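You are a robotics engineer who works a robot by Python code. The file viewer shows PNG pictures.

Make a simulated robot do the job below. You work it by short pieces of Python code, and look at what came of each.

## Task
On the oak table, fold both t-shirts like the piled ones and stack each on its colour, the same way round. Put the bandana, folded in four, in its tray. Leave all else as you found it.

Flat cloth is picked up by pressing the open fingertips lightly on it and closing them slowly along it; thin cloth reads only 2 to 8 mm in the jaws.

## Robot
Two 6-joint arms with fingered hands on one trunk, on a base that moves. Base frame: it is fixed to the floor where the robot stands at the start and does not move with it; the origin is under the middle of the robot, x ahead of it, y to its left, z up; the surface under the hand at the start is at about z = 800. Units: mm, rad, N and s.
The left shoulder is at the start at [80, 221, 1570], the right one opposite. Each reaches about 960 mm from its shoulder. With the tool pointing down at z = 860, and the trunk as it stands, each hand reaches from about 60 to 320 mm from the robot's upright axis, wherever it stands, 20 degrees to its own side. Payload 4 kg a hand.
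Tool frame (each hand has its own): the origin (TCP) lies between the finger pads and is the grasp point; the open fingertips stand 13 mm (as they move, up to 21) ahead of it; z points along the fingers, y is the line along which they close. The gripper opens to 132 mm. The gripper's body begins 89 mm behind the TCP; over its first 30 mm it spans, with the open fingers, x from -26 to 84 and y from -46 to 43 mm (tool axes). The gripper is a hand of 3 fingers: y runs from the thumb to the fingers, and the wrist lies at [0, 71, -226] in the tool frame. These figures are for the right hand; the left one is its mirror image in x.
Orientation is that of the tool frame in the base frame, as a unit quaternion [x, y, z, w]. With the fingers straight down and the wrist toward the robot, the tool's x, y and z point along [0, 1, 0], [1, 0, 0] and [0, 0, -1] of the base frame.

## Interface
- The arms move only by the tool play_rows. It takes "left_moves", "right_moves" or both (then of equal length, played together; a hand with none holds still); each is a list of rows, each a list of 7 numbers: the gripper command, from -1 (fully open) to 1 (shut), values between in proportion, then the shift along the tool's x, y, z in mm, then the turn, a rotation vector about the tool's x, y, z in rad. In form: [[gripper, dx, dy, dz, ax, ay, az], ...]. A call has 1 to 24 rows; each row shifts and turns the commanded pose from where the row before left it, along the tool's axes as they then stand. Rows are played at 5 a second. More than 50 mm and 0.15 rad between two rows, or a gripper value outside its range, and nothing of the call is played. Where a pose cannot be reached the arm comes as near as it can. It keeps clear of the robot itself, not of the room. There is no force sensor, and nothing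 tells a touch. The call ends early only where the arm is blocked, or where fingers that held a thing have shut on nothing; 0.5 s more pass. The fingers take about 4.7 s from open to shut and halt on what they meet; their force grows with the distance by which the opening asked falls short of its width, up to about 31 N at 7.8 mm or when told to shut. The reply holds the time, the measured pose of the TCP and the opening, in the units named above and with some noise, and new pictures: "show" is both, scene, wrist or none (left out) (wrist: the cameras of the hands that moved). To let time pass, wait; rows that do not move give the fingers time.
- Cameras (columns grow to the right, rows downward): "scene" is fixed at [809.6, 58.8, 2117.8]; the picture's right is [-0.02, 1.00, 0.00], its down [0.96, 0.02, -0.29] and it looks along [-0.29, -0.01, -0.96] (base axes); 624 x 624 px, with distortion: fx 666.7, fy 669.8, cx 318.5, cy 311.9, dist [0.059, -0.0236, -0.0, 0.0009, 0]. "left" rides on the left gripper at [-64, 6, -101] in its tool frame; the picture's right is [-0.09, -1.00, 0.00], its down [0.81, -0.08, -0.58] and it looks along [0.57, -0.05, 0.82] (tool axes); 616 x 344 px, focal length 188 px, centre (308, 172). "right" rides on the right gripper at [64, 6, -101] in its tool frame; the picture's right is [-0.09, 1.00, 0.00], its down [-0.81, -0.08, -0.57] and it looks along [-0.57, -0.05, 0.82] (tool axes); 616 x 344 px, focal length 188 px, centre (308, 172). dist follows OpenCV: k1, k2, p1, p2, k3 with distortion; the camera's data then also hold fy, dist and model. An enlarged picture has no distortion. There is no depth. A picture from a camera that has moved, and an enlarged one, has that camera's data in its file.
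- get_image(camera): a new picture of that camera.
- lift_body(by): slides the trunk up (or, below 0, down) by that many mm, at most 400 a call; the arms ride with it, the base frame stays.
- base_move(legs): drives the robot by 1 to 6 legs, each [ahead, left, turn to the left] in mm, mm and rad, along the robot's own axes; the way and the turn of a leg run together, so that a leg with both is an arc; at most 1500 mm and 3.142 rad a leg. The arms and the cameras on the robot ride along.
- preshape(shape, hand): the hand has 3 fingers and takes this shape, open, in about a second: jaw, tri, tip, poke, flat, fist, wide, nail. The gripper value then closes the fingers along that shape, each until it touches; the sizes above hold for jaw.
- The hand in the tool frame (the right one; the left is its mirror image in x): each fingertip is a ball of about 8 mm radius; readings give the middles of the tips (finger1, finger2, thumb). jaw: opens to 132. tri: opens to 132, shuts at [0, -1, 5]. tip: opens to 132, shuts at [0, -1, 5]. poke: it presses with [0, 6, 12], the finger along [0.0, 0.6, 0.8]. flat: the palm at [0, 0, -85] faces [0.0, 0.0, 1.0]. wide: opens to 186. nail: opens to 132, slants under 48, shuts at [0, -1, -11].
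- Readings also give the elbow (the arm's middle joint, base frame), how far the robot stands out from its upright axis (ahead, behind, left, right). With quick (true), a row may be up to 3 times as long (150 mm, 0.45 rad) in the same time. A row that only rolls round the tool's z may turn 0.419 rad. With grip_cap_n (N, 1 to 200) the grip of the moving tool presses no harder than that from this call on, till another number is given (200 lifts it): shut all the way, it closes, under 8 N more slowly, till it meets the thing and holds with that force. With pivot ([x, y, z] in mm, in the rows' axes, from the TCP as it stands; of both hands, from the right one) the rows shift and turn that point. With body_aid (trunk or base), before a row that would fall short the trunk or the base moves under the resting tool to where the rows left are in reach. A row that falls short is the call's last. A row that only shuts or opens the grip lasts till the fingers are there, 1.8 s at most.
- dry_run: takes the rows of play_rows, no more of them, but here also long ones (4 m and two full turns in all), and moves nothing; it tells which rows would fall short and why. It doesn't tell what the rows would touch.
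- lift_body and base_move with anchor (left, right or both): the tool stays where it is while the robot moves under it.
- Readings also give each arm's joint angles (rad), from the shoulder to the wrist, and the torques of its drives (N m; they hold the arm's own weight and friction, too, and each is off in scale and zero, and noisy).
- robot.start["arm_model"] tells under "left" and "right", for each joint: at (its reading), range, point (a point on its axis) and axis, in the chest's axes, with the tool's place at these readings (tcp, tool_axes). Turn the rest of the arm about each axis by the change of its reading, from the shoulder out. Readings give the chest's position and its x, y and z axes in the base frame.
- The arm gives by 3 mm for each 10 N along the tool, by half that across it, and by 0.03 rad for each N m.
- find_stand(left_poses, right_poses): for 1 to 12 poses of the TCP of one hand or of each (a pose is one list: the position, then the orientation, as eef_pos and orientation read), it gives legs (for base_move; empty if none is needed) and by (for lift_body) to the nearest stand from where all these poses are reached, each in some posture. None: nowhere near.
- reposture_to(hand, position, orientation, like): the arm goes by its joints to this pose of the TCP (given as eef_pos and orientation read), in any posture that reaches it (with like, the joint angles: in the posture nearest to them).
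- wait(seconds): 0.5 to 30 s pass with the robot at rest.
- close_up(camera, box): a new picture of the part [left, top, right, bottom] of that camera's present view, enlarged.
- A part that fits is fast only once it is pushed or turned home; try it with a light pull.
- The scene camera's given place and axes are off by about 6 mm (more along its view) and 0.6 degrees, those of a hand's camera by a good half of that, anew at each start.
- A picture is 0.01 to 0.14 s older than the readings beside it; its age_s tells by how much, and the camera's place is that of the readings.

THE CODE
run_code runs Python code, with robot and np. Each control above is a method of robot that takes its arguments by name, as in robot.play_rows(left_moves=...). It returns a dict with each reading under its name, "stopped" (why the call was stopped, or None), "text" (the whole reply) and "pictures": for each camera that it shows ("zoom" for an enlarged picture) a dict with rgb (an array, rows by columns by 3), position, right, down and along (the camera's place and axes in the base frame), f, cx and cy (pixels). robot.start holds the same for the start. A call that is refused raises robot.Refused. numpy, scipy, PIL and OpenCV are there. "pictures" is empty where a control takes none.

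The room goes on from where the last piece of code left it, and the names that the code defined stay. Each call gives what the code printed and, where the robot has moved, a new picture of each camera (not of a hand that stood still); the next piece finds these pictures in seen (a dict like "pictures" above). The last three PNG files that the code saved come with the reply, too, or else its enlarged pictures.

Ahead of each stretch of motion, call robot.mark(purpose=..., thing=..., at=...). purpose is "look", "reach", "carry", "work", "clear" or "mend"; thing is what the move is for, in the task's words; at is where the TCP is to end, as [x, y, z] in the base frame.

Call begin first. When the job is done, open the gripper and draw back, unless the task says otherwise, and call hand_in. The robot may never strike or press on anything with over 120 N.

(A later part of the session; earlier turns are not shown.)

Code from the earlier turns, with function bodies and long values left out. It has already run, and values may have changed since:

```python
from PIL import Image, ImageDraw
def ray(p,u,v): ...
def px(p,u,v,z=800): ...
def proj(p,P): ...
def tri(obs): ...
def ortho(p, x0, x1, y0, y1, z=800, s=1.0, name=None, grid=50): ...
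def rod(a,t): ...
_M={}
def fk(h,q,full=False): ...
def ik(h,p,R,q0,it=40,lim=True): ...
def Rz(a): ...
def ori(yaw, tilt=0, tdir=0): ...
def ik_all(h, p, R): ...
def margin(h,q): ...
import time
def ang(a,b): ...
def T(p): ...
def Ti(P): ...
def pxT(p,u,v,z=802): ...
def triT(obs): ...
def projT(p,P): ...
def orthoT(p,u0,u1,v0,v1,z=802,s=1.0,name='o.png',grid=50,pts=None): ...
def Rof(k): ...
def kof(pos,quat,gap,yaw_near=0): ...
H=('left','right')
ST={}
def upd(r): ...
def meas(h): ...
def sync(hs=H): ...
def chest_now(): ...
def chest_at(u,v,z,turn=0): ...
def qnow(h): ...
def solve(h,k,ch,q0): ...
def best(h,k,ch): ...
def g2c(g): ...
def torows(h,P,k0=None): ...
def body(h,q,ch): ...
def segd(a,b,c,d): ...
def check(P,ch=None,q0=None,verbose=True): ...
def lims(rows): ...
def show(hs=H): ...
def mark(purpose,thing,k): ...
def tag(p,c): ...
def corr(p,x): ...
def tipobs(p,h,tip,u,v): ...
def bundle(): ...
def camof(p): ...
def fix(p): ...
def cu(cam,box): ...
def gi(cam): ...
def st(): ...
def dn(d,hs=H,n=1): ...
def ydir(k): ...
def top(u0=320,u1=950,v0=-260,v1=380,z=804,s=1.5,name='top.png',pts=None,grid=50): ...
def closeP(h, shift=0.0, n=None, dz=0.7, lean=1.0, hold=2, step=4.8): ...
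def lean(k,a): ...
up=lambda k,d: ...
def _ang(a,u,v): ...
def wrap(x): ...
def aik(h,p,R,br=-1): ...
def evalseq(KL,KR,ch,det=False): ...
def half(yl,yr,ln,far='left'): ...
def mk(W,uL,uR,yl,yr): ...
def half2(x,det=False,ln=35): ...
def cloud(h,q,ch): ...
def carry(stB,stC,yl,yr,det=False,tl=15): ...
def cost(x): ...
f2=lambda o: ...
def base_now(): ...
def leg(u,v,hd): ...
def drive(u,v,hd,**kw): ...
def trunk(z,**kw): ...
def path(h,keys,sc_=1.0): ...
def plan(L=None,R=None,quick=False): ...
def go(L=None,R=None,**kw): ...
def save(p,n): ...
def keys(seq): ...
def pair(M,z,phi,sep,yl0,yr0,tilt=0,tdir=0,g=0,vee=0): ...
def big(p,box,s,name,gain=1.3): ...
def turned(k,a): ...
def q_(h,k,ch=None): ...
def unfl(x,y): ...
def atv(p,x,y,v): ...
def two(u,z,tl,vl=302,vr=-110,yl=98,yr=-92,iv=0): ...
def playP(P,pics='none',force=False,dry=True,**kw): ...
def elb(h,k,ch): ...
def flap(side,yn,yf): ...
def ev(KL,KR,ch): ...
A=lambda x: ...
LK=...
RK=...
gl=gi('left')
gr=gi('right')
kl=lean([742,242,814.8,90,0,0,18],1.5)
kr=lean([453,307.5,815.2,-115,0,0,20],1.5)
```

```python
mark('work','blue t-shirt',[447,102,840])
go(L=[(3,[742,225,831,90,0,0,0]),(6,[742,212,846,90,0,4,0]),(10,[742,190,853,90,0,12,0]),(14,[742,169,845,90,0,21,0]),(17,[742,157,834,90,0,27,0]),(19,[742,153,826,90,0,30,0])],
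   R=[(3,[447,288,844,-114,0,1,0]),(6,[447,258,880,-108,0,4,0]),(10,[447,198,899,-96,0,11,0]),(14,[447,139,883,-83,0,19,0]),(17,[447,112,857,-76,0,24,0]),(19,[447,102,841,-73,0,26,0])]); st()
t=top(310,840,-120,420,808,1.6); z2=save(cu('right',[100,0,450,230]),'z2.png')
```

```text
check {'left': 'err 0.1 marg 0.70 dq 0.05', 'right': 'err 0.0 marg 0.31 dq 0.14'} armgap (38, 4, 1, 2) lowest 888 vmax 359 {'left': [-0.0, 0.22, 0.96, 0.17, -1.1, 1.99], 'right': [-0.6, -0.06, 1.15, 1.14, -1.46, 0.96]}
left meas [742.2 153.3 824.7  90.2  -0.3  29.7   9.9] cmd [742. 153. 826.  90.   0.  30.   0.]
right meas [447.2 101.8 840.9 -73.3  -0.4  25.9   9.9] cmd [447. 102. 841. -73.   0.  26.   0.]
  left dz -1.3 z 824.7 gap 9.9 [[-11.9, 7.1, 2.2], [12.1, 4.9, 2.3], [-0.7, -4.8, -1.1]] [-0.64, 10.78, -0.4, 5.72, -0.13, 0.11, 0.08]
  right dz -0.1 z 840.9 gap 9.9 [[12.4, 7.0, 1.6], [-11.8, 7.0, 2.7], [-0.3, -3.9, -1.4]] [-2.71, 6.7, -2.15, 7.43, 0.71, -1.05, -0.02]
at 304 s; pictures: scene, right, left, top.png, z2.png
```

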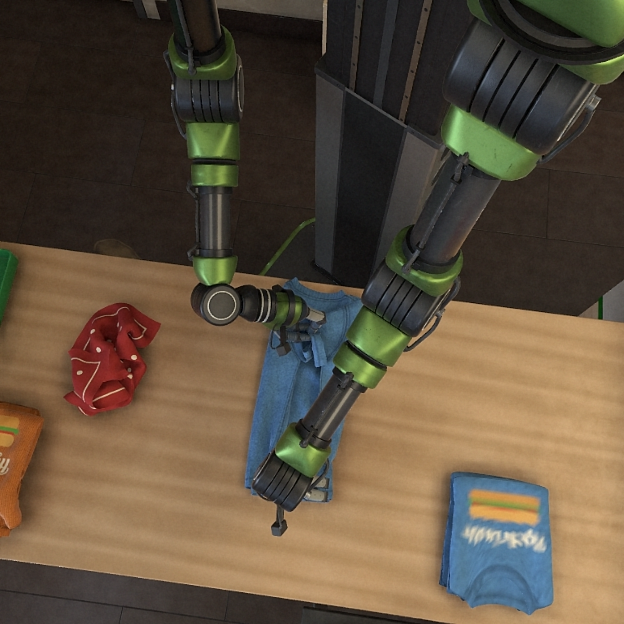

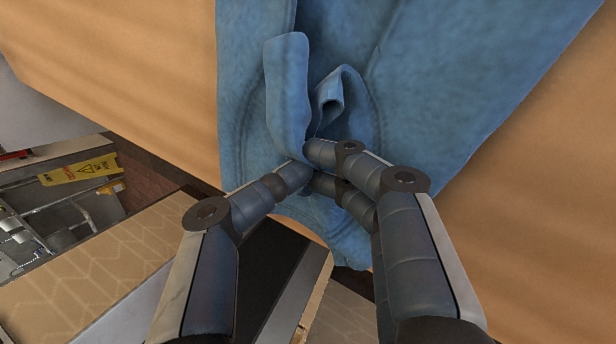

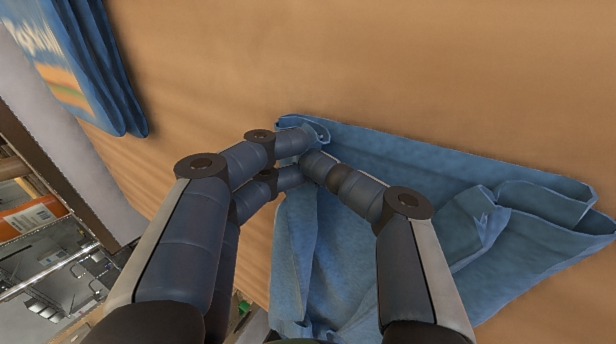

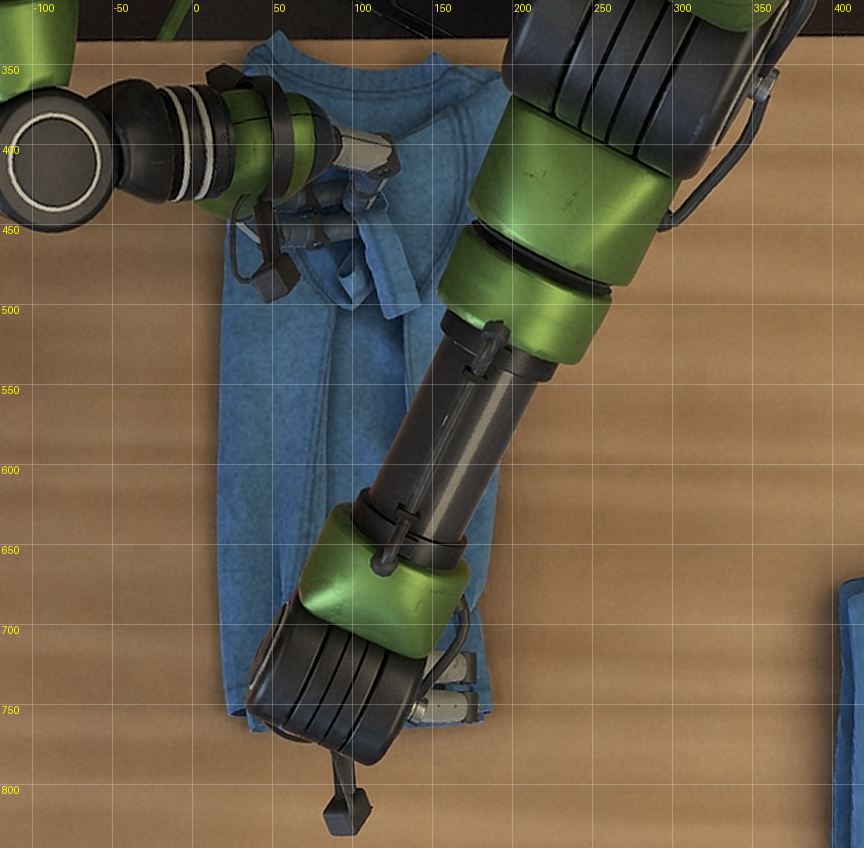

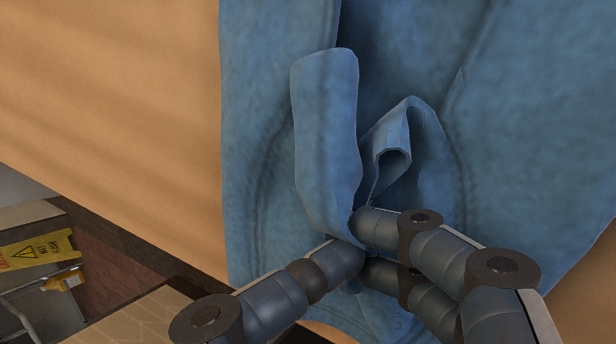

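```python
def sym(u,z,yaw,tu,iv=0,c=107,half=68,g=0): return np.array([u,c+half,z,yaw,tu,-iv,g],float),np.array([u,c-half,z,-yaw,tu,iv,g],float)
def evs(S,ch): return ev([a for a,b in S],[b for a,b in S],ch)
for yaw in (140,150,160):
  for cz in (1400,1460,1520,1578):
    row=[]
    for u in (0,50,100,150,205):
        c_=chest_at(u,107,cz,0)
        near=[sym(378,818,yaw,0),sym(400,880,yaw,0),sym(470,960,yaw,-3)]
        farS=[sym(640,960,yaw,-12),sym(715,880,yaw,-24),sym(742,838,yaw,-30),sym(780,840,yaw,-5)]
        row.append('%d: N%s F%s'%(u,np.round(evs(near,c_),1).tolist(),np.round(evs(farS,c_),1).tolist()))
    print(yaw,cz,' | '.join(row))
```

```text
140 1400 0: N[0.2, 43.9, 72.8] F[-0.9, 43.9, -999.0] | 50: N[0.1, 44.0, 83.7] F[-0.7, 43.9, -999.0] | 100: N[-0.1, 44.0, 73.8] F[-0.5, 43.9, -999.0] | 150: N[-0.3, 44.0, 80.4] F[0.1, 43.9, 145.9] | 205: N[-0.3, 44.0, 59.1] F[0.1, 43.9, 110.3]
140 1460 0: N[0.2, 43.9, 73.4] F[-1.1, 43.9, -999.0] | 50: N[0.1, 44.0, 75.5] F[-0.9, 43.9, -999.0] | 100: N[-0.1, 44.0, 75.1] F[-0.7, 43.9, -999.0] | 150: N[-0.3, 44.0, 80.5] F[0.1, 43.9, 130.0] | 205: N[-0.3, 44.0, 59.3] F[0.1, 43.9, 95.9]
140 1520 0: N[0.3, 43.9, 73.2] F[-1.2, 43.9, -999.0] | 50: N[0.2, 44.0, 72.8] F[-1.0, 43.9, -999.0] | 100: N[-0.1, 44.0, 77.4] F[-0.8, 43.9, -999.0] | 150: N[-0.3, 44.0, 79.9] F[-0.6, 43.9, -999.0] | 205: N[-0.3, 44.0, 59.5] F[0.2, 43.9, 88.9]
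140 1578 0: N[0.3, 43.9, 72.7] F[-1.4, 43.9, -999.0] | 50: N[0.2, 44.0, 72.4] F[-1.2, 43.9, -999.0] | 100: N[-0.0, 44.0, 77.7] F[-1.0, 43.9, -999.0] | 150: N[-0.3, 44.0, 79.0] F[-0.8, 43.9, -999.0] | 205: N[-0.3, 44.0, 59.7] F[-0.6, 43.9, -999.0]
150 1400 0: N[-0.1, 43.9, 75.1] F[-0.9, 43.9, -999.0] | 50: N[-0.3, 43.9, 82.3] F[-0.7, 43.8, -999.0] | 100: N[-0.3, 44.0, 75.4] F[0.0, 43.8, 176.9] | 150: N[-0.1, 44.0, 80.8] F[-0.0, 43.9, 141.9] | 205: N[-0.0, 44.0, 51.5] F[-0.1, 43.9, 107.2]
150 1460 0: N[-0.1, 43.9, 76.2] F[-1.1, 43.9, -999.0] | 50: N[-0.3, 43.9, 75.4] F[-0.8, 43.9, -999.0] | 100: N[-0.3, 44.0, 78.2] F[-0.6, 43.9, -999.0] | 150: N[-0.1, 44.0, 81.0] F[0.0, 43.9, 126.0] | 205: N[0.1, 44.0, 51.7] F[-0.0, 43.9, 93.4]
150 1520 0: N[-0.1, 43.9, 75.9] F[-1.2, 43.9, -999.0] | 50: N[-0.3, 43.9, 73.4] F[-1.0, 43.9, -999.0] | 100: N[-0.3, 44.0, 79.4] F[-0.8, 43.9, -999.0] | 150: N[-0.1, 44.0, 80.1] F[-0.6, 43.9, -999.0] | 205: N[0.1, 44.0, 51.9] F[0.0, 43.9, 86.8]
150 1578 0: N[-0.0, 43.9, 74.7] F[-1.4, 43.9, -999.0] | 50: N[-0.3, 43.9, 73.2] F[-1.2, 43.9, -999.0] | 100: N[-0.3, 44.0, 81.0] F[-1.0, 43.9, -999.0] | 150: N[-0.1, 44.0, 78.6] F[-0.8, 43.9, -999.0] | 205: N[0.1, 44.0, 52.1] F[-0.6, 43.9, -999.0]
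160 1400 0: N[-0.1, 43.9, 77.3] F[-0.9, 43.9, -999.0] | 50: N[-0.1, 43.9, 81.8] F[-0.7, 43.8, -999.0] | 100: N[-0.0, 44.0, 77.0] F[-0.1, 43.8, 173.7] | 150: N[0.1, 44.0, 80.1] F[-0.3, 43.9, 139.2] | 205: N[0.0, 44.0, 46.2] F[-0.3, 43.9, 105.5]
160 1460 0: N[-0.1, 43.9, 78.7] F[-1.0, 43.9, -999.0] | 50: N[-0.1, 43.9, 75.9] F[-0.8, 43.8, -999.0] | 100: N[0.0, 44.0, 77.9] F[-0.6, 43.9, -999.0] | 150: N[0.1, 44.0, 80.3] F[-0.3, 43.9, 123.5] | 205: N[0.1, 44.0, 46.4] F[-0.3, 43.9, 92.1]
160 1520 0: N[-0.1, 43.9, 78.3] F[-1.2, 43.9, -999.0] | 50: N[-0.1, 43.9, 74.5] F[-1.0, 43.9, -999.0] | 100: N[0.0, 44.0, 78.2] F[-0.8, 43.9, -999.0] | 150: N[0.1, 44.0, 79.3] F[-0.6, 43.9, -999.0] | 205: N[0.3, 44.0, 46.6] F[-0.3, 43.9, 85.8]
160 1578 0: N[-0.1, 43.9, 76.6] F[-1.3, 43.9, -999.0] | 50: N[-0.1, 43.9, 74.4] F[-1.1, 43.9, -999.0] | 100: N[0.0, 44.0, 79.3] F[-1.0, 43.9, -999.0] | 150: N[0.2, 44.0, 76.7] F[-0.8, 43.9, -999.0] | 205: N[0.4, 44.0, 46.8] F[-0.6, 43.9, -999.0]
at 304 s; pictures: none, as the robot has not moved
```

```python
import itertools
def one(h,ks,ch):
    c,Rc=ch; mg=9; prev=None
    for k in ks:
        k=np.array(k,float); q=aik(h,Rc.T@(T(k)-c),Rc.T@Rof(k))
        if q is None: return -1
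        r=_M[h]['rng']; mm=np.minimum(q-r[:,0],r[:,1]-q); mm[2]=min(mm[2],(q[2]-0.35)*0.6); mg=min(mg,mm.min(),abs(q[4])-0.15)
        if prev is not None and np.abs(q-prev).max()>2.2: return -0.3
        prev=q
        if mg<0: return mg
        mg=min(mg,(elb(h,k,ch)+10)/200)
    return mg
NS=[(378,818,0),(400,880,0),(470,960,-3)]; FS=[(640,960,-12),(715,880,-22),(742,838,-28),(780,840,-5)]
mk_=lambda S,v,y:[[u,v,z,y,t,0,0] for u,z,t in S]
YL=(150,165,180,195,-20,0,20,35); YR=(-150,-165,-180,-195,20,0,-20,-35)
t0=time.time(); RN={}; RFa={}
for cz in (1460,1520,1578):
  for hd in (-45,-28,-14,0,14,28):
    for v in (-30,40,110,180,250,320):
      for u in (40,120,200):
        c_=chest_at(u,v,cz,hd)
        RN[cz,hd,v,u]=([one('left',mk_(NS,175,y),c_) for y in YL],[one('right',mk_(NS,39,y),c_) for y in YR])
        if u==200: RFa[cz,hd,v,u]=([one('left',mk_(FS,175,y),c_) for y in YL],[one('right',mk_(FS,39,y),c_) for y in YR])
print(time.time()-t0)
res=[]
for (cz,hd,v,u),(a,b) in RN.items():
    for v2 in (v-70,v,v+70):
      if (cz,hd,v2,200) not in RFa: continue
      c,d=RFa[cz,hd,v2,200]
      for i,j in itertools.product(range(8),range(8)):
        m=min(a[i],c[i],b[j],d[j])
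        if m>0.08:
            g=min(evalseq(A(mk_(NS,175,YL[i])),A(mk_(NS,39,YR[j])),chest_at(u,v,cz,hd))[1],evalseq(A(mk_(FS,175,YL[i])),A(mk_(FS,39,YR[j])),chest_at(200,v2,cz,hd))[1])
            res.append((round(min(m*200,g+10)),round(m,2),round(g),cz,hd,(u,v),(200,v2),YL[i],YR[j]))
res.sort(key=lambda x:-x[0]); print(time.time()-t0,len(res))
for r_ in res[:25]: print(r_)
print([r_ for r_ in res if r_[5]==r_[6]][:8])
```

```text
13.932556629180908
17.134905338287354 416
(52, np.float64(0.26), 44, 1460, 14, (40, -30), (200, -30), 150, -180)
(52, np.float64(0.26), 44, 1460, 14, (120, -30), (200, -30), 150, -180)
(51, np.float64(0.26), 44, 1460, -14, (40, 250), (200, 250), 180, -150)
(51, np.float64(0.26), 44, 1460, -14, (120, 250), (200, 250), 180, -150)
(51, np.float64(0.26), 44, 1460, -14, (40, 320), (200, 250), 180, -150)
(46, np.float64(0.23), 44, 1460, -14, (40, 250), (200, 320), 165, -150)
(46, np.float64(0.23), 44, 1460, -14, (40, 250), (200, 320), 180, -150)
(46, np.float64(0.23), 44, 1460, -14, (120, 250), (200, 320), 165, -150)
(46, np.float64(0.23), 44, 1460, -14, (120, 250), (200, 320), 180, -150)
(46, np.float64(0.23), 44, 1460, -14, (40, 320), (200, 320), 165, -150)
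(46, np.float64(0.23), 44, 1460, -14, (40, 320), (200, 320), 180, -150)
(43, np.float64(0.22), 44, 1460, -14, (40, 320), (200, 320), 165, -165)
(40, np.float64(0.22), 30, 1460, -14, (40, 320), (200, 320), 180, -165)
(40, np.float64(0.2), 44, 1460, 0, (40, -30), (200, -30), 150, -180)
(39, np.float64(0.26), 29, 1460, -14, (40, 250), (200, 250), 195, -150)
(39, np.float64(0.22), 29, 1460, -14, (40, 250), (200, 320), 195, -150)
(39, np.float64(0.24), 29, 1460, -14, (120, 250), (200, 250), 195, -150)
(39, np.float64(0.22), 29, 1460, -14, (120, 250), (200, 320), 195, -150)
(39, np.float64(0.26), 29, 1460, -14, (40, 320), (200, 250), 195, -150)
(39, np.float64(0.22), 29, 1460, -14, (40, 320), (200, 320), 195, -150)
(39, np.float64(0.26), 29, 1460, 14, (40, -30), (200, -30), 150, -195)
(39, np.float64(0.24), 29, 1460, 14, (120, -30), (200, -30), 150, -195)
(38, np.float64(0.19), 44, 1460, 0, (40, 180), (200, 250), 180, -150)
(38, np.float64(0.19), 44, 1460, 0, (40, 250), (200, 250), 180, -150)
(37, np.float64(0.18), 44, 1460, 0, (40, 40), (200, -30), 150, -180)
[(35, np.float64(0.18), 44, 1460, -14, (200, 250), (200, 250), 180, -150), (35, np.float64(0.17), 44, 1460, 14, (200, -30), (200, -30), 150, -180), (27, np.float64(0.13), 44, 1460, -14, (200, 250), (200, 250), 165, -150), (25, np.float64(0.13), 44, 1460, 14, (200, -30), (200, -30), 150, -165), (22, np.float64(0.13), 12, 1460, -14, (200, 250), (200, 250), 165, -195), (22, np.float64(0.16), 12, 1460, 0, (200, 110), (200, 110), 180, -180), (22, np.float64(0.13), 12, 1460, 14, (200, -30), (200, -30), 195, -165), (22, np.float64(0.18), 12, 1520, 0, (200, 110), (200, 110), 180, -180)]
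at 304 s; pictures: none, as the robot has not moved
```

```python
res=[]
PK=[(570,818,0),(585,920,5),(620,1050,20)]
for cz in (1440,1470,1500):
  for hd in (-28,-21,-14,-7):
    for v in (210,240,270,300):
      for u in (180,205):
        c_=chest_at(u,v,cz,hd)
        for yl,yr in ((180,-150),(172,-150),(180,-158),(172,-158)):
            o=ev(A(mk_(NS+FS,175,yl)),A(mk_(NS+FS,39,yr)),c_); m=min(one('left',mk_(NS+FS,175,yl),c_),one('right',mk_(NS+FS,39,yr),c_))
            m2=min(one('left',mk_(PK,165,yl),c_),one('right',mk_(PK,49,yr),c_))
            res.append((round(m,2),round(m2,2),round(o[1]),cz,hd,u,v,yl,yr))
res.sort(key=lambda x:-x[0])
for r_ in res[:16]: print(r_)
PL=[(860,1090,35),(880,1050,30),(790,945,15),(690,856,0)]
res=[]
for cz in (1470,):
  for hd in (-28,-14,0,14,28):
    for v in (300,350,400):
        c_=chest_at(205,v,cz,hd)
        for yl,yr in ((180,-150),(165,-150),(165,-165),(150,-180),(150,-165),(150,-150),(140,-180)):
            o=ev(A(mk_(PL,555,yl)),A(mk_(PL,435,yr)),c_)
            res.append((round(one('left',mk_(PL,555,yl),c_),2),round(one('right',mk_(PL,435,yr),c_),2),round(o[1]),cz,hd,v,yl,yr))
res.sort(key=lambda x:-min(x[:2]))
for r_ in res[:12]: print(r_)
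```

```text
(np.float64(0.22), np.float64(0.2), 44, 1500, -7, 205, 240, 180, -150)
(np.float64(0.22), np.float64(0.2), 44, 1500, -7, 205, 240, 172, -150)
(np.float64(0.2), np.float64(0.21), 44, 1470, -14, 205, 210, 180, -150)
(np.float64(0.2), np.float64(0.21), 44, 1470, -14, 205, 210, 172, -150)
(np.float64(0.19), np.float64(0.2), 44, 1470, -14, 205, 240, 180, -150)
(np.float64(0.19), np.float64(0.2), 44, 1470, -14, 205, 240, 172, -150)
(np.float64(0.19), np.float64(0.19), 38, 1470, -14, 205, 270, 180, -158)
(np.float64(0.19), np.float64(0.19), 44, 1470, -14, 205, 270, 172, -158)
(np.float64(0.19), np.float64(0.2), 44, 1470, -7, 180, 210, 180, -150)
(np.float64(0.19), np.float64(0.19), 44, 1470, -7, 180, 240, 180, -150)
(np.float64(0.19), np.float64(0.19), 44, 1470, -7, 180, 240, 172, -150)
(np.float64(0.19), np.float64(0.2), 38, 1500, -7, 205, 240, 180, -158)
(np.float64(0.19), np.float64(0.2), 44, 1500, -7, 205, 240, 172, -158)
(np.float64(0.18), np.float64(0.21), 44, 1440, -21, 205, 270, 172, -150)
(np.float64(0.18), np.float64(0.2), 44, 1470, -7, 180, 210, 172, -150)
(np.float64(0.17), np.float64(0.13), 44, 1440, -21, 205, 210, 180, -150)
(np.float64(0.63), np.float64(0.59), 28, 1470, 14, 300, 150, -180)
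(np.float64(0.67), np.float64(0.59), 28, 1470, 14, 300, 140, -180)
(np.float64(0.63), np.float64(0.52), 28, 1470, 14, 350, 140, -180)
(np.float64(0.51), np.float64(0.55), 28, 1470, 0, 300, 140, -180)
(np.float64(0.62), np.float64(0.51), 28, 1470, 28, 300, 150, -180)
(np.float64(0.6), np.float64(0.51), 28, 1470, 28, 300, 140, -180)
(np.float64(0.5), np.float64(0.52), 28, 1470, 14, 350, 150, -180)
(np.float64(0.47), np.float64(0.55), 28, 1470, 0, 300, 150, -180)
(np.float64(0.47), np.float64(0.59), 28, 1470, 0, 350, 140, -180)
(np.float64(0.47), np.float64(0.54), 28, 1470, 0, 400, 140, -180)
(np.float64(0.58), np.float64(0.47), 28, 1470, 14, 400, 140, -180)
(np.float64(0.45), np.float64(0.59), 28, 1470, 0, 350, 150, -180)
at 304 s; pictures: none, as the robot has not moved
```

```python
mark('clear','blue t-shirt',[600,80,985])
LK=[(2,[742,150,824,90,0,30,0]),(6,[742,141,826,90,0,21,21]),(9,[742,119,824.5,90,0,4,21]),(11,[741,106,834,92,0,0,21]),(14,[720,95,885,104,3,0,22]),(20,[600,80,985,132,8,0,24])]
RK=[(2,[447,99,839,-73,0,26,0]),(6,[447,92,841,-73,0,19,22]),(9,[446,70,841,-75,0,6,22]),(11,[444,54,852,-80,0,2,22]),(14,[432,20,895,-98,0,0,22]),(20,[400,-60,985,-138,0,0,24])]
go(LK,RK)
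t=top(310,840,-120,420,808,1.6); z2=save(cu('right',[0,0,400,230]),'z2.png')
```

```text
check {'left': 'err 44.6 marg 0.00 dq 0.24', 'right': 'err 0.1 marg 0.43 dq 0.10'} armgap (137, 19, 3, 3) lowest 886 vmax 443 {'left': [-0.35, -0.42, 2.05, -0.11, -0.83, 3.0], 'right': [-0.4, -0.54, 2.14, 0.54, -1.14, 2.21]}
Traceback (most recent call last):
  File "code130", line 4, in <module>
    go(LK,RK)
    ~~^^^^^^^
  File "code56", line 11, in go
    def go(L=None,R=None,**kw): return playP(plan(L,R,kw.get('quick',False)),**kw)
                                       ~~~~~^^^^^^^^^^^^^^^^^^^^^^^^^^^^^^^^^^^^^^
  File "code114", line 8, in playP
    if not ok and not force: raise Exception('not reachable')
                             ^^^^^^^^^^^^^^^^^^^^^^^^^^^^^^^^
Exception: not reachable
at 304 s; pictures: none, as the robot has not moved
```

```python
c_=chest_at(205,240,1500,-7)
print(_M['left']['rng'],_M['right']['rng'])
for y in (180,172,150,130,0,20,-20,40): print(y,[q_('left',k,c_) for k in A(mk_([NS[0],NS[2],FS[0],FS[2]],175,y))])
for y in (-150,): print(y,[q_('right',k,c_) for k in A(mk_([NS[0],NS[2],FS[0],FS[2]],39,y))])
print(qnow('left'),qnow('right'))
```

```text
[[-1.9  1.9]
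 [-1.2  2.2]
 [ 0.   2.6]
 [-2.9  2.9]
 [-2.   2. ]
 [-3.   3. ]] [[-1.9  1.9]
 [-1.2  2.2]
 [ 0.   2.6]
 [-2.9  2.9]
 [-2.   2. ]
 [-3.   3. ]]
180 [([-1.47, -0.26, 1.7, -0.7, -1.48, -1.47], 0.4), ([-1.1, -0.23, 2.09, -0.6, -1.61, -2.02], 0.4), ([-0.61, 0.09, 1.78, -0.32, -1.5, -2.45], 0.51), ([-0.4, 0.55, 0.75, -0.12, -1.12, -2.58], 0.43)]
172 [([-1.46, -0.29, 1.72, -0.71, -1.38, -1.57], 0.4), ([-1.09, -0.25, 2.11, -0.55, -1.52, -2.14], 0.45), ([-0.59, 0.08, 1.8, -0.24, -1.44, -2.58], 0.42), ([-0.38, 0.53, 0.78, -0.02, -1.09, -2.74], 0.26)]
150 [([-1.43, -0.35, 1.77, -0.66, -1.11, -1.9], 0.44), ([-1.02, -0.31, 2.16, -0.36, -1.3, -2.51], 0.41), ([-0.52, 0.05, 1.82, 0.02, -1.35, -2.98], 0.02), ([-0.34, 0.51, 0.8, 0.27, -1.05, 3.06], -0.06)]
130 [([-1.36, -0.4, 1.8, -0.5, -0.86, -2.31], 0.51), ([-0.93, -0.34, 2.18, -0.09, -1.18, -2.94], 0.06), ([-0.46, 0.05, 1.81, 0.29, -1.35, 2.92], 0.08), ([-0.29, 0.55, 0.71, 0.53, -1.09, 2.61], 0.39)]
0 [([-0.99, -0.18, 1.62, 0.63, -1.76, 1.13], 0.25), ([-0.73, -0.04, 1.89, 0.72, -2.26, 1.2], -0.25), ([-0.43, 0.39, 1.29, 0.65, -2.39, 0.87], -0.39), None]
20 [([-0.96, -0.24, 1.68, 0.69, -1.56, 1.38], 0.45), ([-0.69, -0.09, 1.94, 0.78, -2.07, 1.48], -0.06), ([-0.39, 0.34, 1.36, 0.8, -2.24, 1.23], -0.24), None]
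-20 [([-1.03, -0.13, 1.57, 0.52, -1.93, 0.87], 0.08), ([-0.78, 0.01, 1.84, 0.59, -2.42, 0.88], -0.41), ([-0.47, 0.42, 1.25, 0.41, -2.5, 0.44], -0.49), None]
40 [([-0.96, -0.3, 1.73, 0.7, -1.32, 1.64], 0.68), ([-0.67, -0.15, 2.01, 0.77, -1.86, 1.73], 0.15), ([-0.37, 0.28, 1.45, 0.86, -2.06, 1.54], -0.06), None]
-150 [([-0.02, -0.8, 1.97, 0.64, -0.68, 2.11], 0.35), ([-0.09, -0.6, 2.34, 0.37, -1.2, 2.55], 0.23), ([-0.11, -0.02, 1.9, 0.34, -1.47, 2.68], 0.33), ([-0.11, 0.5, 0.81, 0.35, -1.2, 2.58], 0.42)]
[ 0.   0.2  1.   0.2 -1.1  2. ] [-0.6 -0.1  1.2  1.1 -1.5  1. ]
at 304 s; pictures: none, as the robot has not moved
```

```python
def one2(h,ks,ch):
    m=one(h,ks,ch)
    if m>0:
        c,Rc=ch; k=np.array(ks[0],float); q=aik(h,Rc.T@(T(k)-c),Rc.T@Rof(k))
        if q[5]<0: return -0.5
    return m
YL=(130,140,150,160); YR=(-130,-140,-150,-160)
RN={}; RFa={}
for cz in (1460,1520,1578):
  for hd in (-14,0,14):
    for v in (50,107,165):
      for u in (-20,40,100,150,205):
        c_=chest_at(u,v,cz,hd)
        RN[cz,hd,v,u]=([one2('left',mk_(NS,175,y),c_) for y in YL],[one2('right',mk_(NS,39,y),c_) for y in YR])
        if u==205: RFa[cz,hd,v,u]=([one2('left',mk_(FS,175,y),c_) for y in YL],[one2('right',mk_(FS,39,y),c_) for y in YR])
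res=[]
for (cz,hd,v,u),(a,b) in RN.items():
    c,d=RFa[cz,hd,v,205]
    for i,j in itertools.product(range(4),range(4)):
        m=min(a[i],c[i],b[j],d[j])
        if m>0.05: res.append((round(m,2),cz,hd,(u,v),YL[i],YR[j]))
res.sort(key=lambda x:(-(x[4]-x[5]),-x[0]))
for r_ in res[:40]: print(r_)
c_=chest_at(40,107,1520,0)
for y in (140,150): print(y,[q_('left',k,c_) for k in A(mk_(NS,175,y))],[q_('left',k,chest_at(205,107,1520,0)) for k in A(mk_(FS,175,y))])
```

```text
(np.float64(0.07), 1520, 0, (-20, 50), 150, -140)
(np.float64(0.07), 1520, 0, (-20, 165), 140, -150)
(np.float64(0.2), 1520, 0, (-20, 107), 140, -140)
(np.float64(0.19), 1520, 0, (40, 107), 140, -140)
(np.float64(0.17), 1460, -14, (-20, 107), 140, -140)
(np.float64(0.17), 1460, 14, (-20, 107), 140, -140)
(np.float64(0.16), 1460, -14, (40, 107), 140, -140)
(np.float64(0.15), 1460, 0, (-20, 107), 140, -140)
(np.float64(0.15), 1460, 14, (40, 107), 140, -140)
(np.float64(0.14), 1460, 0, (40, 107), 140, -140)
(np.float64(0.12), 1460, -14, (-20, 165), 130, -150)
(np.float64(0.12), 1460, -14, (40, 165), 130, -150)
(np.float64(0.12), 1460, 0, (-20, 50), 150, -130)
(np.float64(0.12), 1460, 0, (40, 50), 150, -130)
(np.float64(0.12), 1460, 0, (-20, 165), 130, -150)
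(np.float64(0.12), 1460, 0, (40, 165), 130, -150)
(np.float64(0.12), 1460, 14, (-20, 50), 150, -130)
(np.float64(0.12), 1460, 14, (40, 50), 150, -130)
(np.float64(0.09), 1520, 0, (-20, 165), 130, -150)
(np.float64(0.09), 1520, 0, (40, 165), 130, -150)
(np.float64(0.08), 1520, 0, (-20, 50), 150, -130)
(np.float64(0.08), 1520, 0, (40, 50), 150, -130)
(np.float64(0.07), 1520, 0, (-20, 50), 140, -140)
(np.float64(0.07), 1520, 0, (-20, 165), 140, -140)
(np.float64(0.2), 1460, -14, (-20, 165), 130, -140)
(np.float64(0.2), 1460, 0, (-20, 165), 130, -140)
(np.float64(0.2), 1460, 14, (-20, 50), 140, -130)
(np.float64(0.19), 1460, 0, (-20, 50), 140, -130)
(np.float64(0.18), 1460, 0, (40, 165), 130, -140)
(np.float64(0.18), 1520, 0, (-20, 107), 130, -140)
(np.float64(0.18), 1520, 0, (-20, 107), 140, -130)
(np.float64(0.18), 1520, 0, (40, 107), 130, -140)
(np.float64(0.18), 1520, 0, (40, 107), 140, -130)
(np.float64(0.17), 1460, -14, (-20, 107), 130, -140)
(np.float64(0.17), 1460, -14, (40, 107), 130, -140)
(np.float64(0.17), 1460, 0, (40, 50), 140, -130)
(np.float64(0.17), 1460, 14, (-20, 107), 140, -130)
(np.float64(0.17), 1460, 14, (40, 107), 140, -130)
(np.float64(0.15), 1460, 0, (-20, 107), 130, -140)
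(np.float64(0.15), 1460, 0, (-20, 107), 140, -130)
140 [([-0.48, -0.36, 1.71, 0.22, -0.68, 2.8], 0.2), ([-0.44, -0.35, 1.89, 0.22, -0.87, 2.8], 0.2), ([-0.33, -0.15, 1.96, 0.26, -1.21, 2.77], 0.23)] [([-0.3, -0.04, 1.86, 0.31, -1.37, 2.79], 0.21), ([-0.23, 0.27, 1.24, 0.39, -1.25, 2.68], 0.32), ([-0.2, 0.5, 0.74, 0.45, -1.11, 2.58], 0.42), ([-0.23, 0.29, 1.09, 0.42, -0.86, 2.5], 0.5)]
150 [([-0.54, -0.36, 1.71, -0.01, -0.65, -3.12], -0.12), ([-0.49, -0.35, 1.89, 0.03, -0.84, 3.1], -0.1), ([-0.37, -0.15, 1.97, 0.12, -1.17, 2.99], 0.01)] [([-0.33, -0.05, 1.88, 0.19, -1.33, 2.99], 0.02), ([-0.25, 0.26, 1.27, 0.27, -1.22, 2.88], 0.12), ([-0.23, 0.48, 0.79, 0.33, -1.08, 2.8], 0.2), ([-0.25, 0.27, 1.12, 0.26, -0.81, 2.76], 0.24)]
at 304 s; pictures: none, as the robot has not moved
```

```python
def evs2(S,ch):
    return round(min(one2('left',[a for a,b in S],ch),one2('right',[b for a,b in S],ch)),2)
for cz in (1500,1540,1578):
  for yaw,iv in ((140,0),(145,4),(150,5),(150,8)):
    near=[sym(378,818,yaw,0,iv),sym(400,880,yaw,0,iv),sym(470,960,yaw,-3,iv)]
    farS=[sym(640,960,yaw,-12,iv),sym(715,880,yaw,-22,iv),sym(742,838,yaw,-28,iv),sym(780,840,yaw,-5,iv)]
    pk=[sym(570,818,yaw,0,iv,half=58),sym(585,920,yaw,5,iv,half=58),sym(640,1050,yaw,20,iv,half=58)]
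    pl=[sym(u,z,yaw,t,iv,c=495,half=58) for u,z,t in PL]
    print(cz,yaw,iv,'near',[evs2(near,chest_at(u,107,cz,0)) for u in (20,60,100)],'far',evs2(farS,chest_at(205,107,cz,0)),'pick',[evs2(pk,chest_at(u,107,cz,0)) for u in (150,205)],'pile',[evs2(pl,chest_at(205,v,cz,hd)) for v,hd in ((400,0),(400,10),(400,20),(350,20))])
```

```text
1500 140 0 near [np.float64(0.21), np.float64(0.11), np.float64(-0.06)] far 0.18 pick [np.float64(0.22), np.float64(0.13)] pile [np.float64(0.06), np.float64(0.04), np.float64(0.05), np.float64(-0.11)]
1500 145 4 near [np.float64(0.15), np.float64(0.06), np.float64(-0.12)] far 0.11 pick [np.float64(0.16), np.float64(0.06)] pile [np.float64(-0.02), np.float64(-0.04), np.float64(-0.03), np.float64(-0.03)]
1500 150 5 near [np.float64(0.03), np.float64(-0.1), np.float64(-0.09)] far 0.02 pick [np.float64(0.04), np.float64(-0.05)] pile [np.float64(-0.04), np.float64(-0.04), np.float64(-0.02), np.float64(-0.1)]
1500 150 8 near [np.float64(0.08), np.float64(0.02), np.float64(-0.14)] far 0.04 pick [np.float64(0.07), np.float64(-0.01)] pile [np.float64(-0.02), np.float64(-0.02), np.float64(-0.03), np.float64(-0.12)]
1540 140 0 near [np.float64(0.24), np.float64(0.14), np.float64(-0.05)] far 0.13 pick [np.float64(0.25), np.float64(0.15)] pile [np.float64(0.08), np.float64(0.06), np.float64(0.07), np.float64(-0.01)]
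1540 145 4 near [np.float64(0.19), np.float64(0.1), np.float64(-0.1)] far 0.15 pick [np.float64(0.18), np.float64(0.09)] pile [np.float64(0.0), np.float64(-0.02), np.float64(-0.0), np.float64(-0.07)]
1540 150 5 near [np.float64(0.06), np.float64(-0.07), np.float64(-0.1)] far 0.06 pick [np.float64(0.06), np.float64(-0.05)] pile [np.float64(-0.07), np.float64(-0.07), np.float64(-0.04), np.float64(-0.05)]
1540 150 8 near [np.float64(0.12), np.float64(0.06), np.float64(-0.14)] far 0.08 pick [np.float64(0.1), np.float64(0.0)] pile [np.float64(-0.03), np.float64(-0.04), np.float64(-0.0), np.float64(-0.07)]
1578 140 0 near [np.float64(0.28), np.float64(0.18), np.float64(-0.04)] far -1 pick [np.float64(0.29), np.float64(0.17)] pile [np.float64(0.12), np.float64(0.09), np.float64(0.1), np.float64(-0.02)]
1578 145 4 near [np.float64(0.23), np.float64(0.14), np.float64(-0.08)] far -1 pick [np.float64(0.21), np.float64(0.1)] pile [np.float64(0.04), np.float64(0.01), np.float64(0.03), np.float64(-0.12)]
1578 150 5 near [np.float64(0.1), np.float64(-0.04), np.float64(-0.13)] far -1 pick [np.float64(0.07), np.float64(-0.03)] pile [np.float64(-0.11), np.float64(-0.11), np.float64(-0.07), np.float64(-0.05)]
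1578 150 8 near [np.float64(0.16), np.float64(0.11), np.float64(-0.1)] far -1 pick [np.float64(0.13), np.float64(0.02)] pile [np.float64(-0.05), np.float64(-0.05), np.float64(-0.02), np.float64(-0.01)]
at 304 s; pictures: none, as the robot has not moved
```

```python
mark('clear','blue t-shirt',[550,40,945])
LK=[(2,[742,150,824,90,0,30,0]),(6,[742,141,826,90,0,21,21]),(9,[742,119,824.5,90,0,4,21]),(11,[741,106,834,91,0,0,21]),(14,[715,92,880,96,0,0,22]),(22,[560,45,945,110,0,0,24])]
RK=[(2,[447,99,839,-73,0,26,0]),(6,[447,92,841,-73,0,19,22]),(9,[446,70,841,-75,0,6,22]),(11,[445,54,852,-82,0,2,22]),(14,[448,15,892,-105,0,0,22]),(22,[485,-90,945,-165,0,0,24])]
go(LK,RK)
mark('reach','blue t-shirt',[400,175,895])
drive(45,107,0); trunk(1530); show()
t=top(310,840,-120,420,810,1.8)
```

```text
check {'left': 'err 0.0 marg 0.33 dq 0.15', 'right': 'err 0.1 marg 0.29 dq 0.14'} armgap (62, 21, 3, 3) lowest 886 vmax 424 {'left': [-0.37, -0.35, 1.9, 0.3, -0.91, 2.67], 'right': [-0.42, -0.34, 1.9, 0.27, -0.9, 2.72]}
left meas [560.3  45.8 944.4 109.9  -0.   -0.4  23.5] cmd [560.  45. 945. 110.   0.   0.  24.]
right meas [ 485.8  -90.4  944.9 -165.2   -0.3   -0.2   22.4] cmd [ 485.  -90.  945. -165.    0.    0.   24.]
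base [ 51.6 100.4   0.5] None
left meas [411.4 193.7 944.7 138.3   0.2  -0.3  23.8] cmd [411.4 193.7 944.7 138.3   0.2  -0.3  24. ]
right meas [ 410.1   39.1  945.  -136.7   -0.1   -0.2   22.4] cmd [ 410.1   39.1  945.  -136.7   -0.1   -0.2   24. ]
chest [62.9, 97.8, 1530.5] None
left meas [412.1 194.  895.  138.4   0.1  -0.4  23.8] cmd [412.1 194.  895.  138.4   0.1  -0.4  24. ]
right meas [ 410.9   39.3  895.2 -136.7   -0.1   -0.2   22.4] cmd [ 410.9   39.3  895.2 -136.7   -0.1   -0.2   24. ]
at 314 s; pictures: scene, right, left, top.png
```

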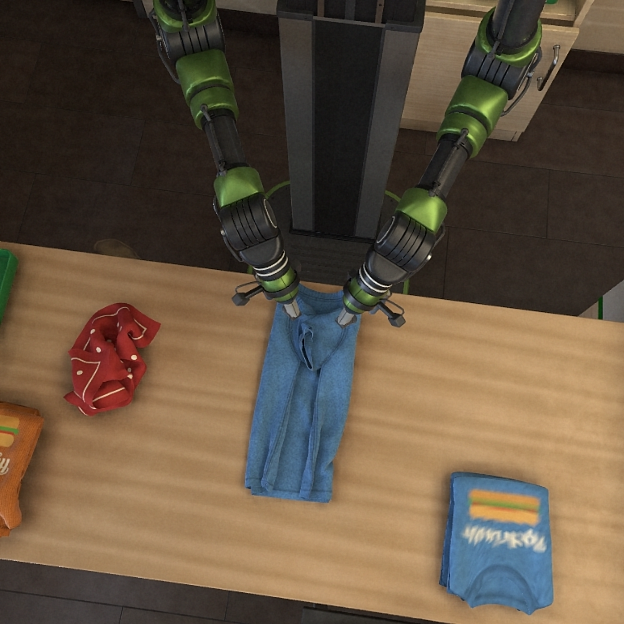

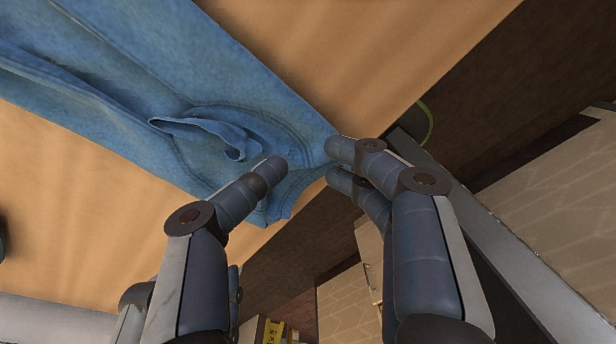

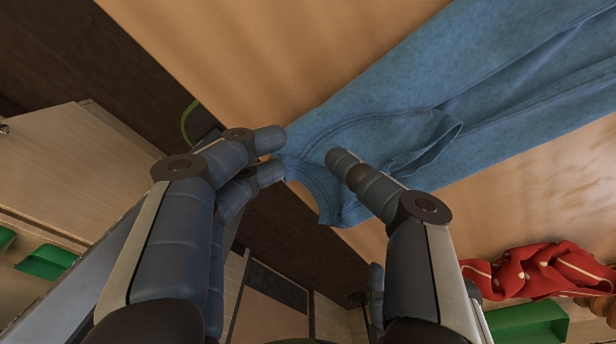

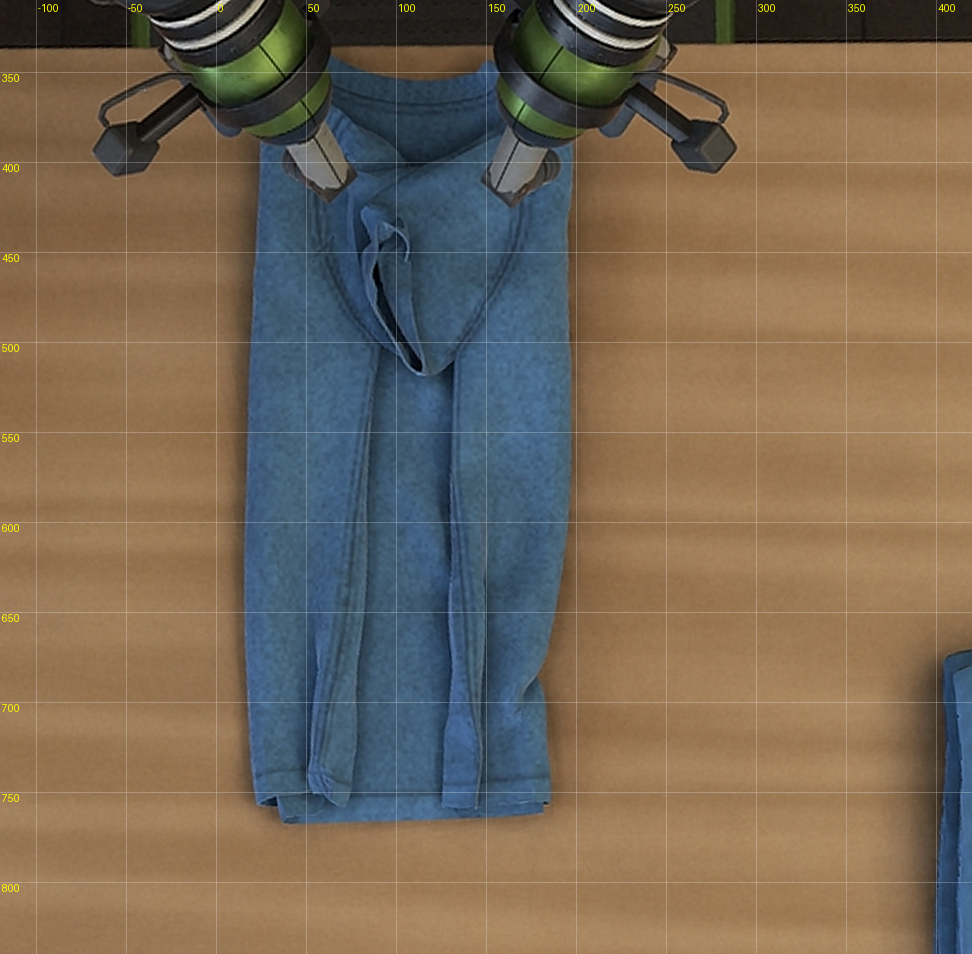

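```python
gl=cu('left',[230,60,480,240]); gr=cu('right',[130,50,400,240]); save(gl,'z1.png'); save(gr,'z2.png')
orthoT(gl,320,540,0,230,812,3,'l.png',20); orthoT(gr,320,540,0,230,812,3,'r.png',20)
a=np.hstack([np.array(Image.open('r.png').convert('RGB')),np.array(Image.open('l.png').convert('RGB'))]); Image.fromarray(a).save('lr.png')
save(gl,'z1.png'); save(gr,'z2.png')
```

```text
at 314 s; pictures: lr.png, z1.png, z2.png
```

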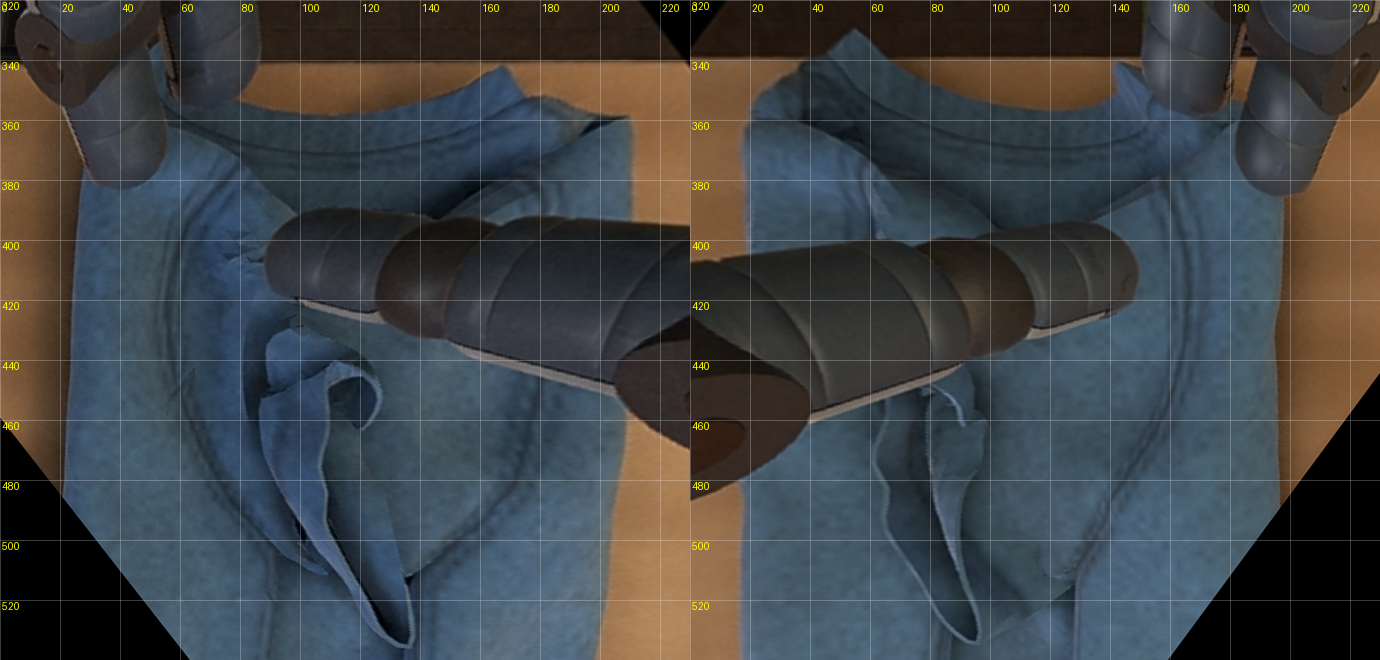

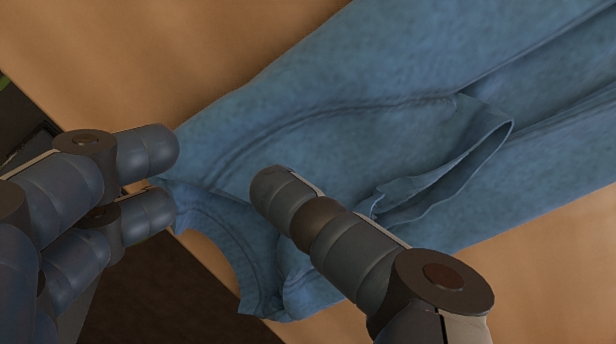

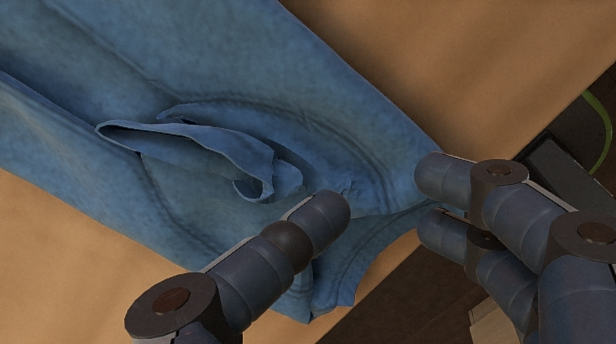

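```python
kl=np.array([383,172,815.3,140,0,-3,25.]); kr=np.array([379,48,815.3,-140,0,3,25.])
mark('reach','blue t-shirt',kl)
go(L=[(5,up(kl,30)+[2,3,0,0,0,0,0]),(7,up(kl,9)),(9,kl)],R=[(5,up(kr,30)+[2,-2,0,0,0,0,0]),(7,up(kr,9)),(9,kr)]); st()
playP({h:closeP(h,-9,n=6,dz=-0.5,lean=0,hold=3) for h in H}); st()
d1=cu('left',[200,80,420,220]); d2=cu('right',[200,80,420,220])
```

```text
check {'left': 'err 0.1 marg 0.29 dq 0.04', 'right': 'err 0.1 marg 0.21 dq 0.05'} armgap (45, 6, 3, 3) lowest 894 vmax 424 {'left': [-0.45, -0.35, 1.65, 0.35, -0.62, 2.69], 'right': [-0.49, -0.36, 1.66, 0.29, -0.6, 2.77]}
left meas [382.4 172.2 817.3 140.2  -0.   -2.9  25.5] cmd [383.  172.  815.3 140.    0.   -3.   25. ]
right meas [ 378.7   48.3  817.4 -139.9    0.1    2.9   24.5] cmd [ 379.    48.   815.3 -140.     0.     3.    25. ]
  left dz 2.0 z 817.3 gap 25.5 [[-11.5, 19.2, 5.2], [11.9, 20.8, 5.4], [0.0, -21.4, 4.6]] [-0.55, -0.25, -0.23, 4.65, 0.04, 0.08, 0.12]
  right dz 2.1 z 817.4 gap 24.5 [[12.7, 20.0, 5.8], [-11.5, 20.1, 4.8], [-0.1, -21.3, 3.6]] [-3.17, -0.63, -2.54, 6.86, 0.1, -0.42, 0.09]
check {'left': 'err 0.1 marg 0.29 dq 0.02', 'right': 'err 0.1 marg 0.22 dq 0.02'} armgap (34, 8, 3, 3) lowest 894 vmax 421 {'left': [-0.46, -0.33, 1.63, 0.33, -0.62, 2.71], 'right': [-0.49, -0.34, 1.64, 0.29, -0.61, 2.78]}
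left meas [389.2 166.4 815.4 140.2  -0.   -2.9  10.5] cmd [389.9 166.2 814.8 140.    0.   -3.    0. ]
right meas [ 385.5   54.6  815.2 -139.9    0.1    2.9   11.9] cmd [ 385.9   53.8  814.8 -140.     0.     3.     0. ]
  left dz 0.6 z 815.4 gap 10.5 [[-11.8, 6.9, 2.1], [12.5, 7.9, 2.7], [-0.1, -3.8, -0.8]] [-0.04, 1.54, -0.34, 5.48, 0.02, 0.47, -0.02]
  right dz 0.4 z 815.2 gap 11.9 [[12.0, 7.7, 2.1], [-11.4, 8.8, 2.6], [0.6, -4.3, -1.3]] [-3.66, 0.95, -1.72, 8.76, 0.23, 0.13, 0.05]
at 319 s; pictures: scene, right, left, 393_zoom.png, 394_zoom.png
```

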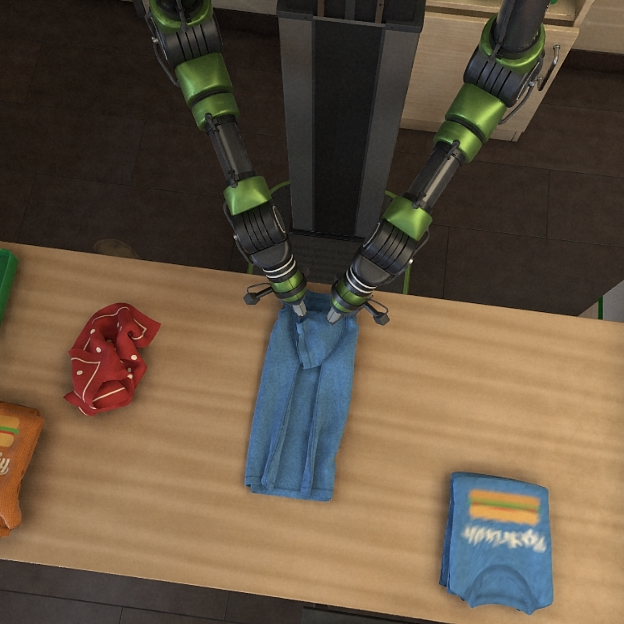

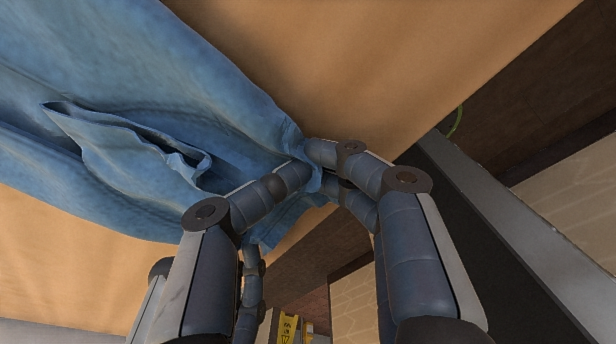

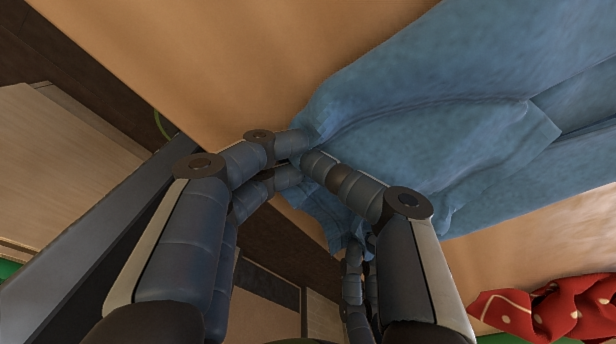

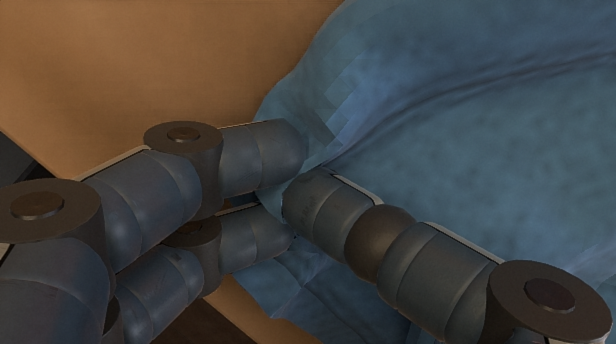

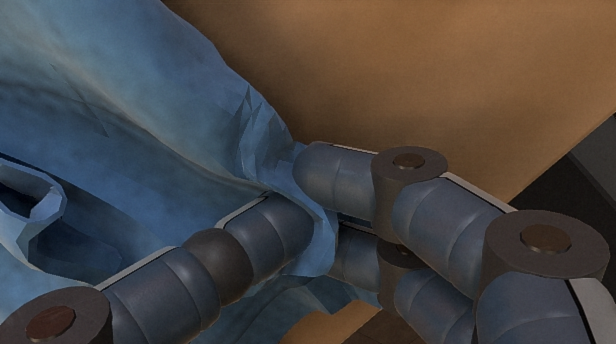

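```python
mark('work','blue t-shirt',[724,107,840])
def S_(u,z,tu,c=110,half=57,yaw=140,iv=3,g=0): return sym(u,z,yaw,tu,iv,c,half,g)
seq=[(3,(np.array([392,166.5,850,140,0,-3,0.]),np.array([389,53.5,850,-140,0,3,0.]))),(7,S_(420,908,-1)),(12,S_(482,954,-4,c=109))]
go(*keys(seq)); print(ST['left_finger_gap'],ST['right_finger_gap'])
d1=save(cu('left',[130,20,500,300]),'z1.png'); d2=save(cu('right',[100,20,470,300]),'z2.png')
```

```text
check {'left': 'err 0.0 marg 0.24 dq 0.06', 'right': 'err 0.0 marg 0.18 dq 0.06'} armgap (34, 1, 3, 3) lowest 905 vmax 422 {'left': [-0.32, -0.12, 1.88, 0.33, -1.16, 2.75], 'right': [-0.33, -0.13, 1.88, 0.32, -1.15, 2.77]}
left meas [482.2 166.4 953.9 140.   -4.   -2.9  10.2] cmd [482. 166. 954. 140.  -4.  -3.   0.]
right meas [ 482.7   53.2  953.3 -139.9   -4.     2.7   11.2] cmd [ 482.   52.  954. -140.   -4.    3.    0.]
10.2 11.2
at 323 s; pictures: scene, right, left, z1.png, z2.png
```

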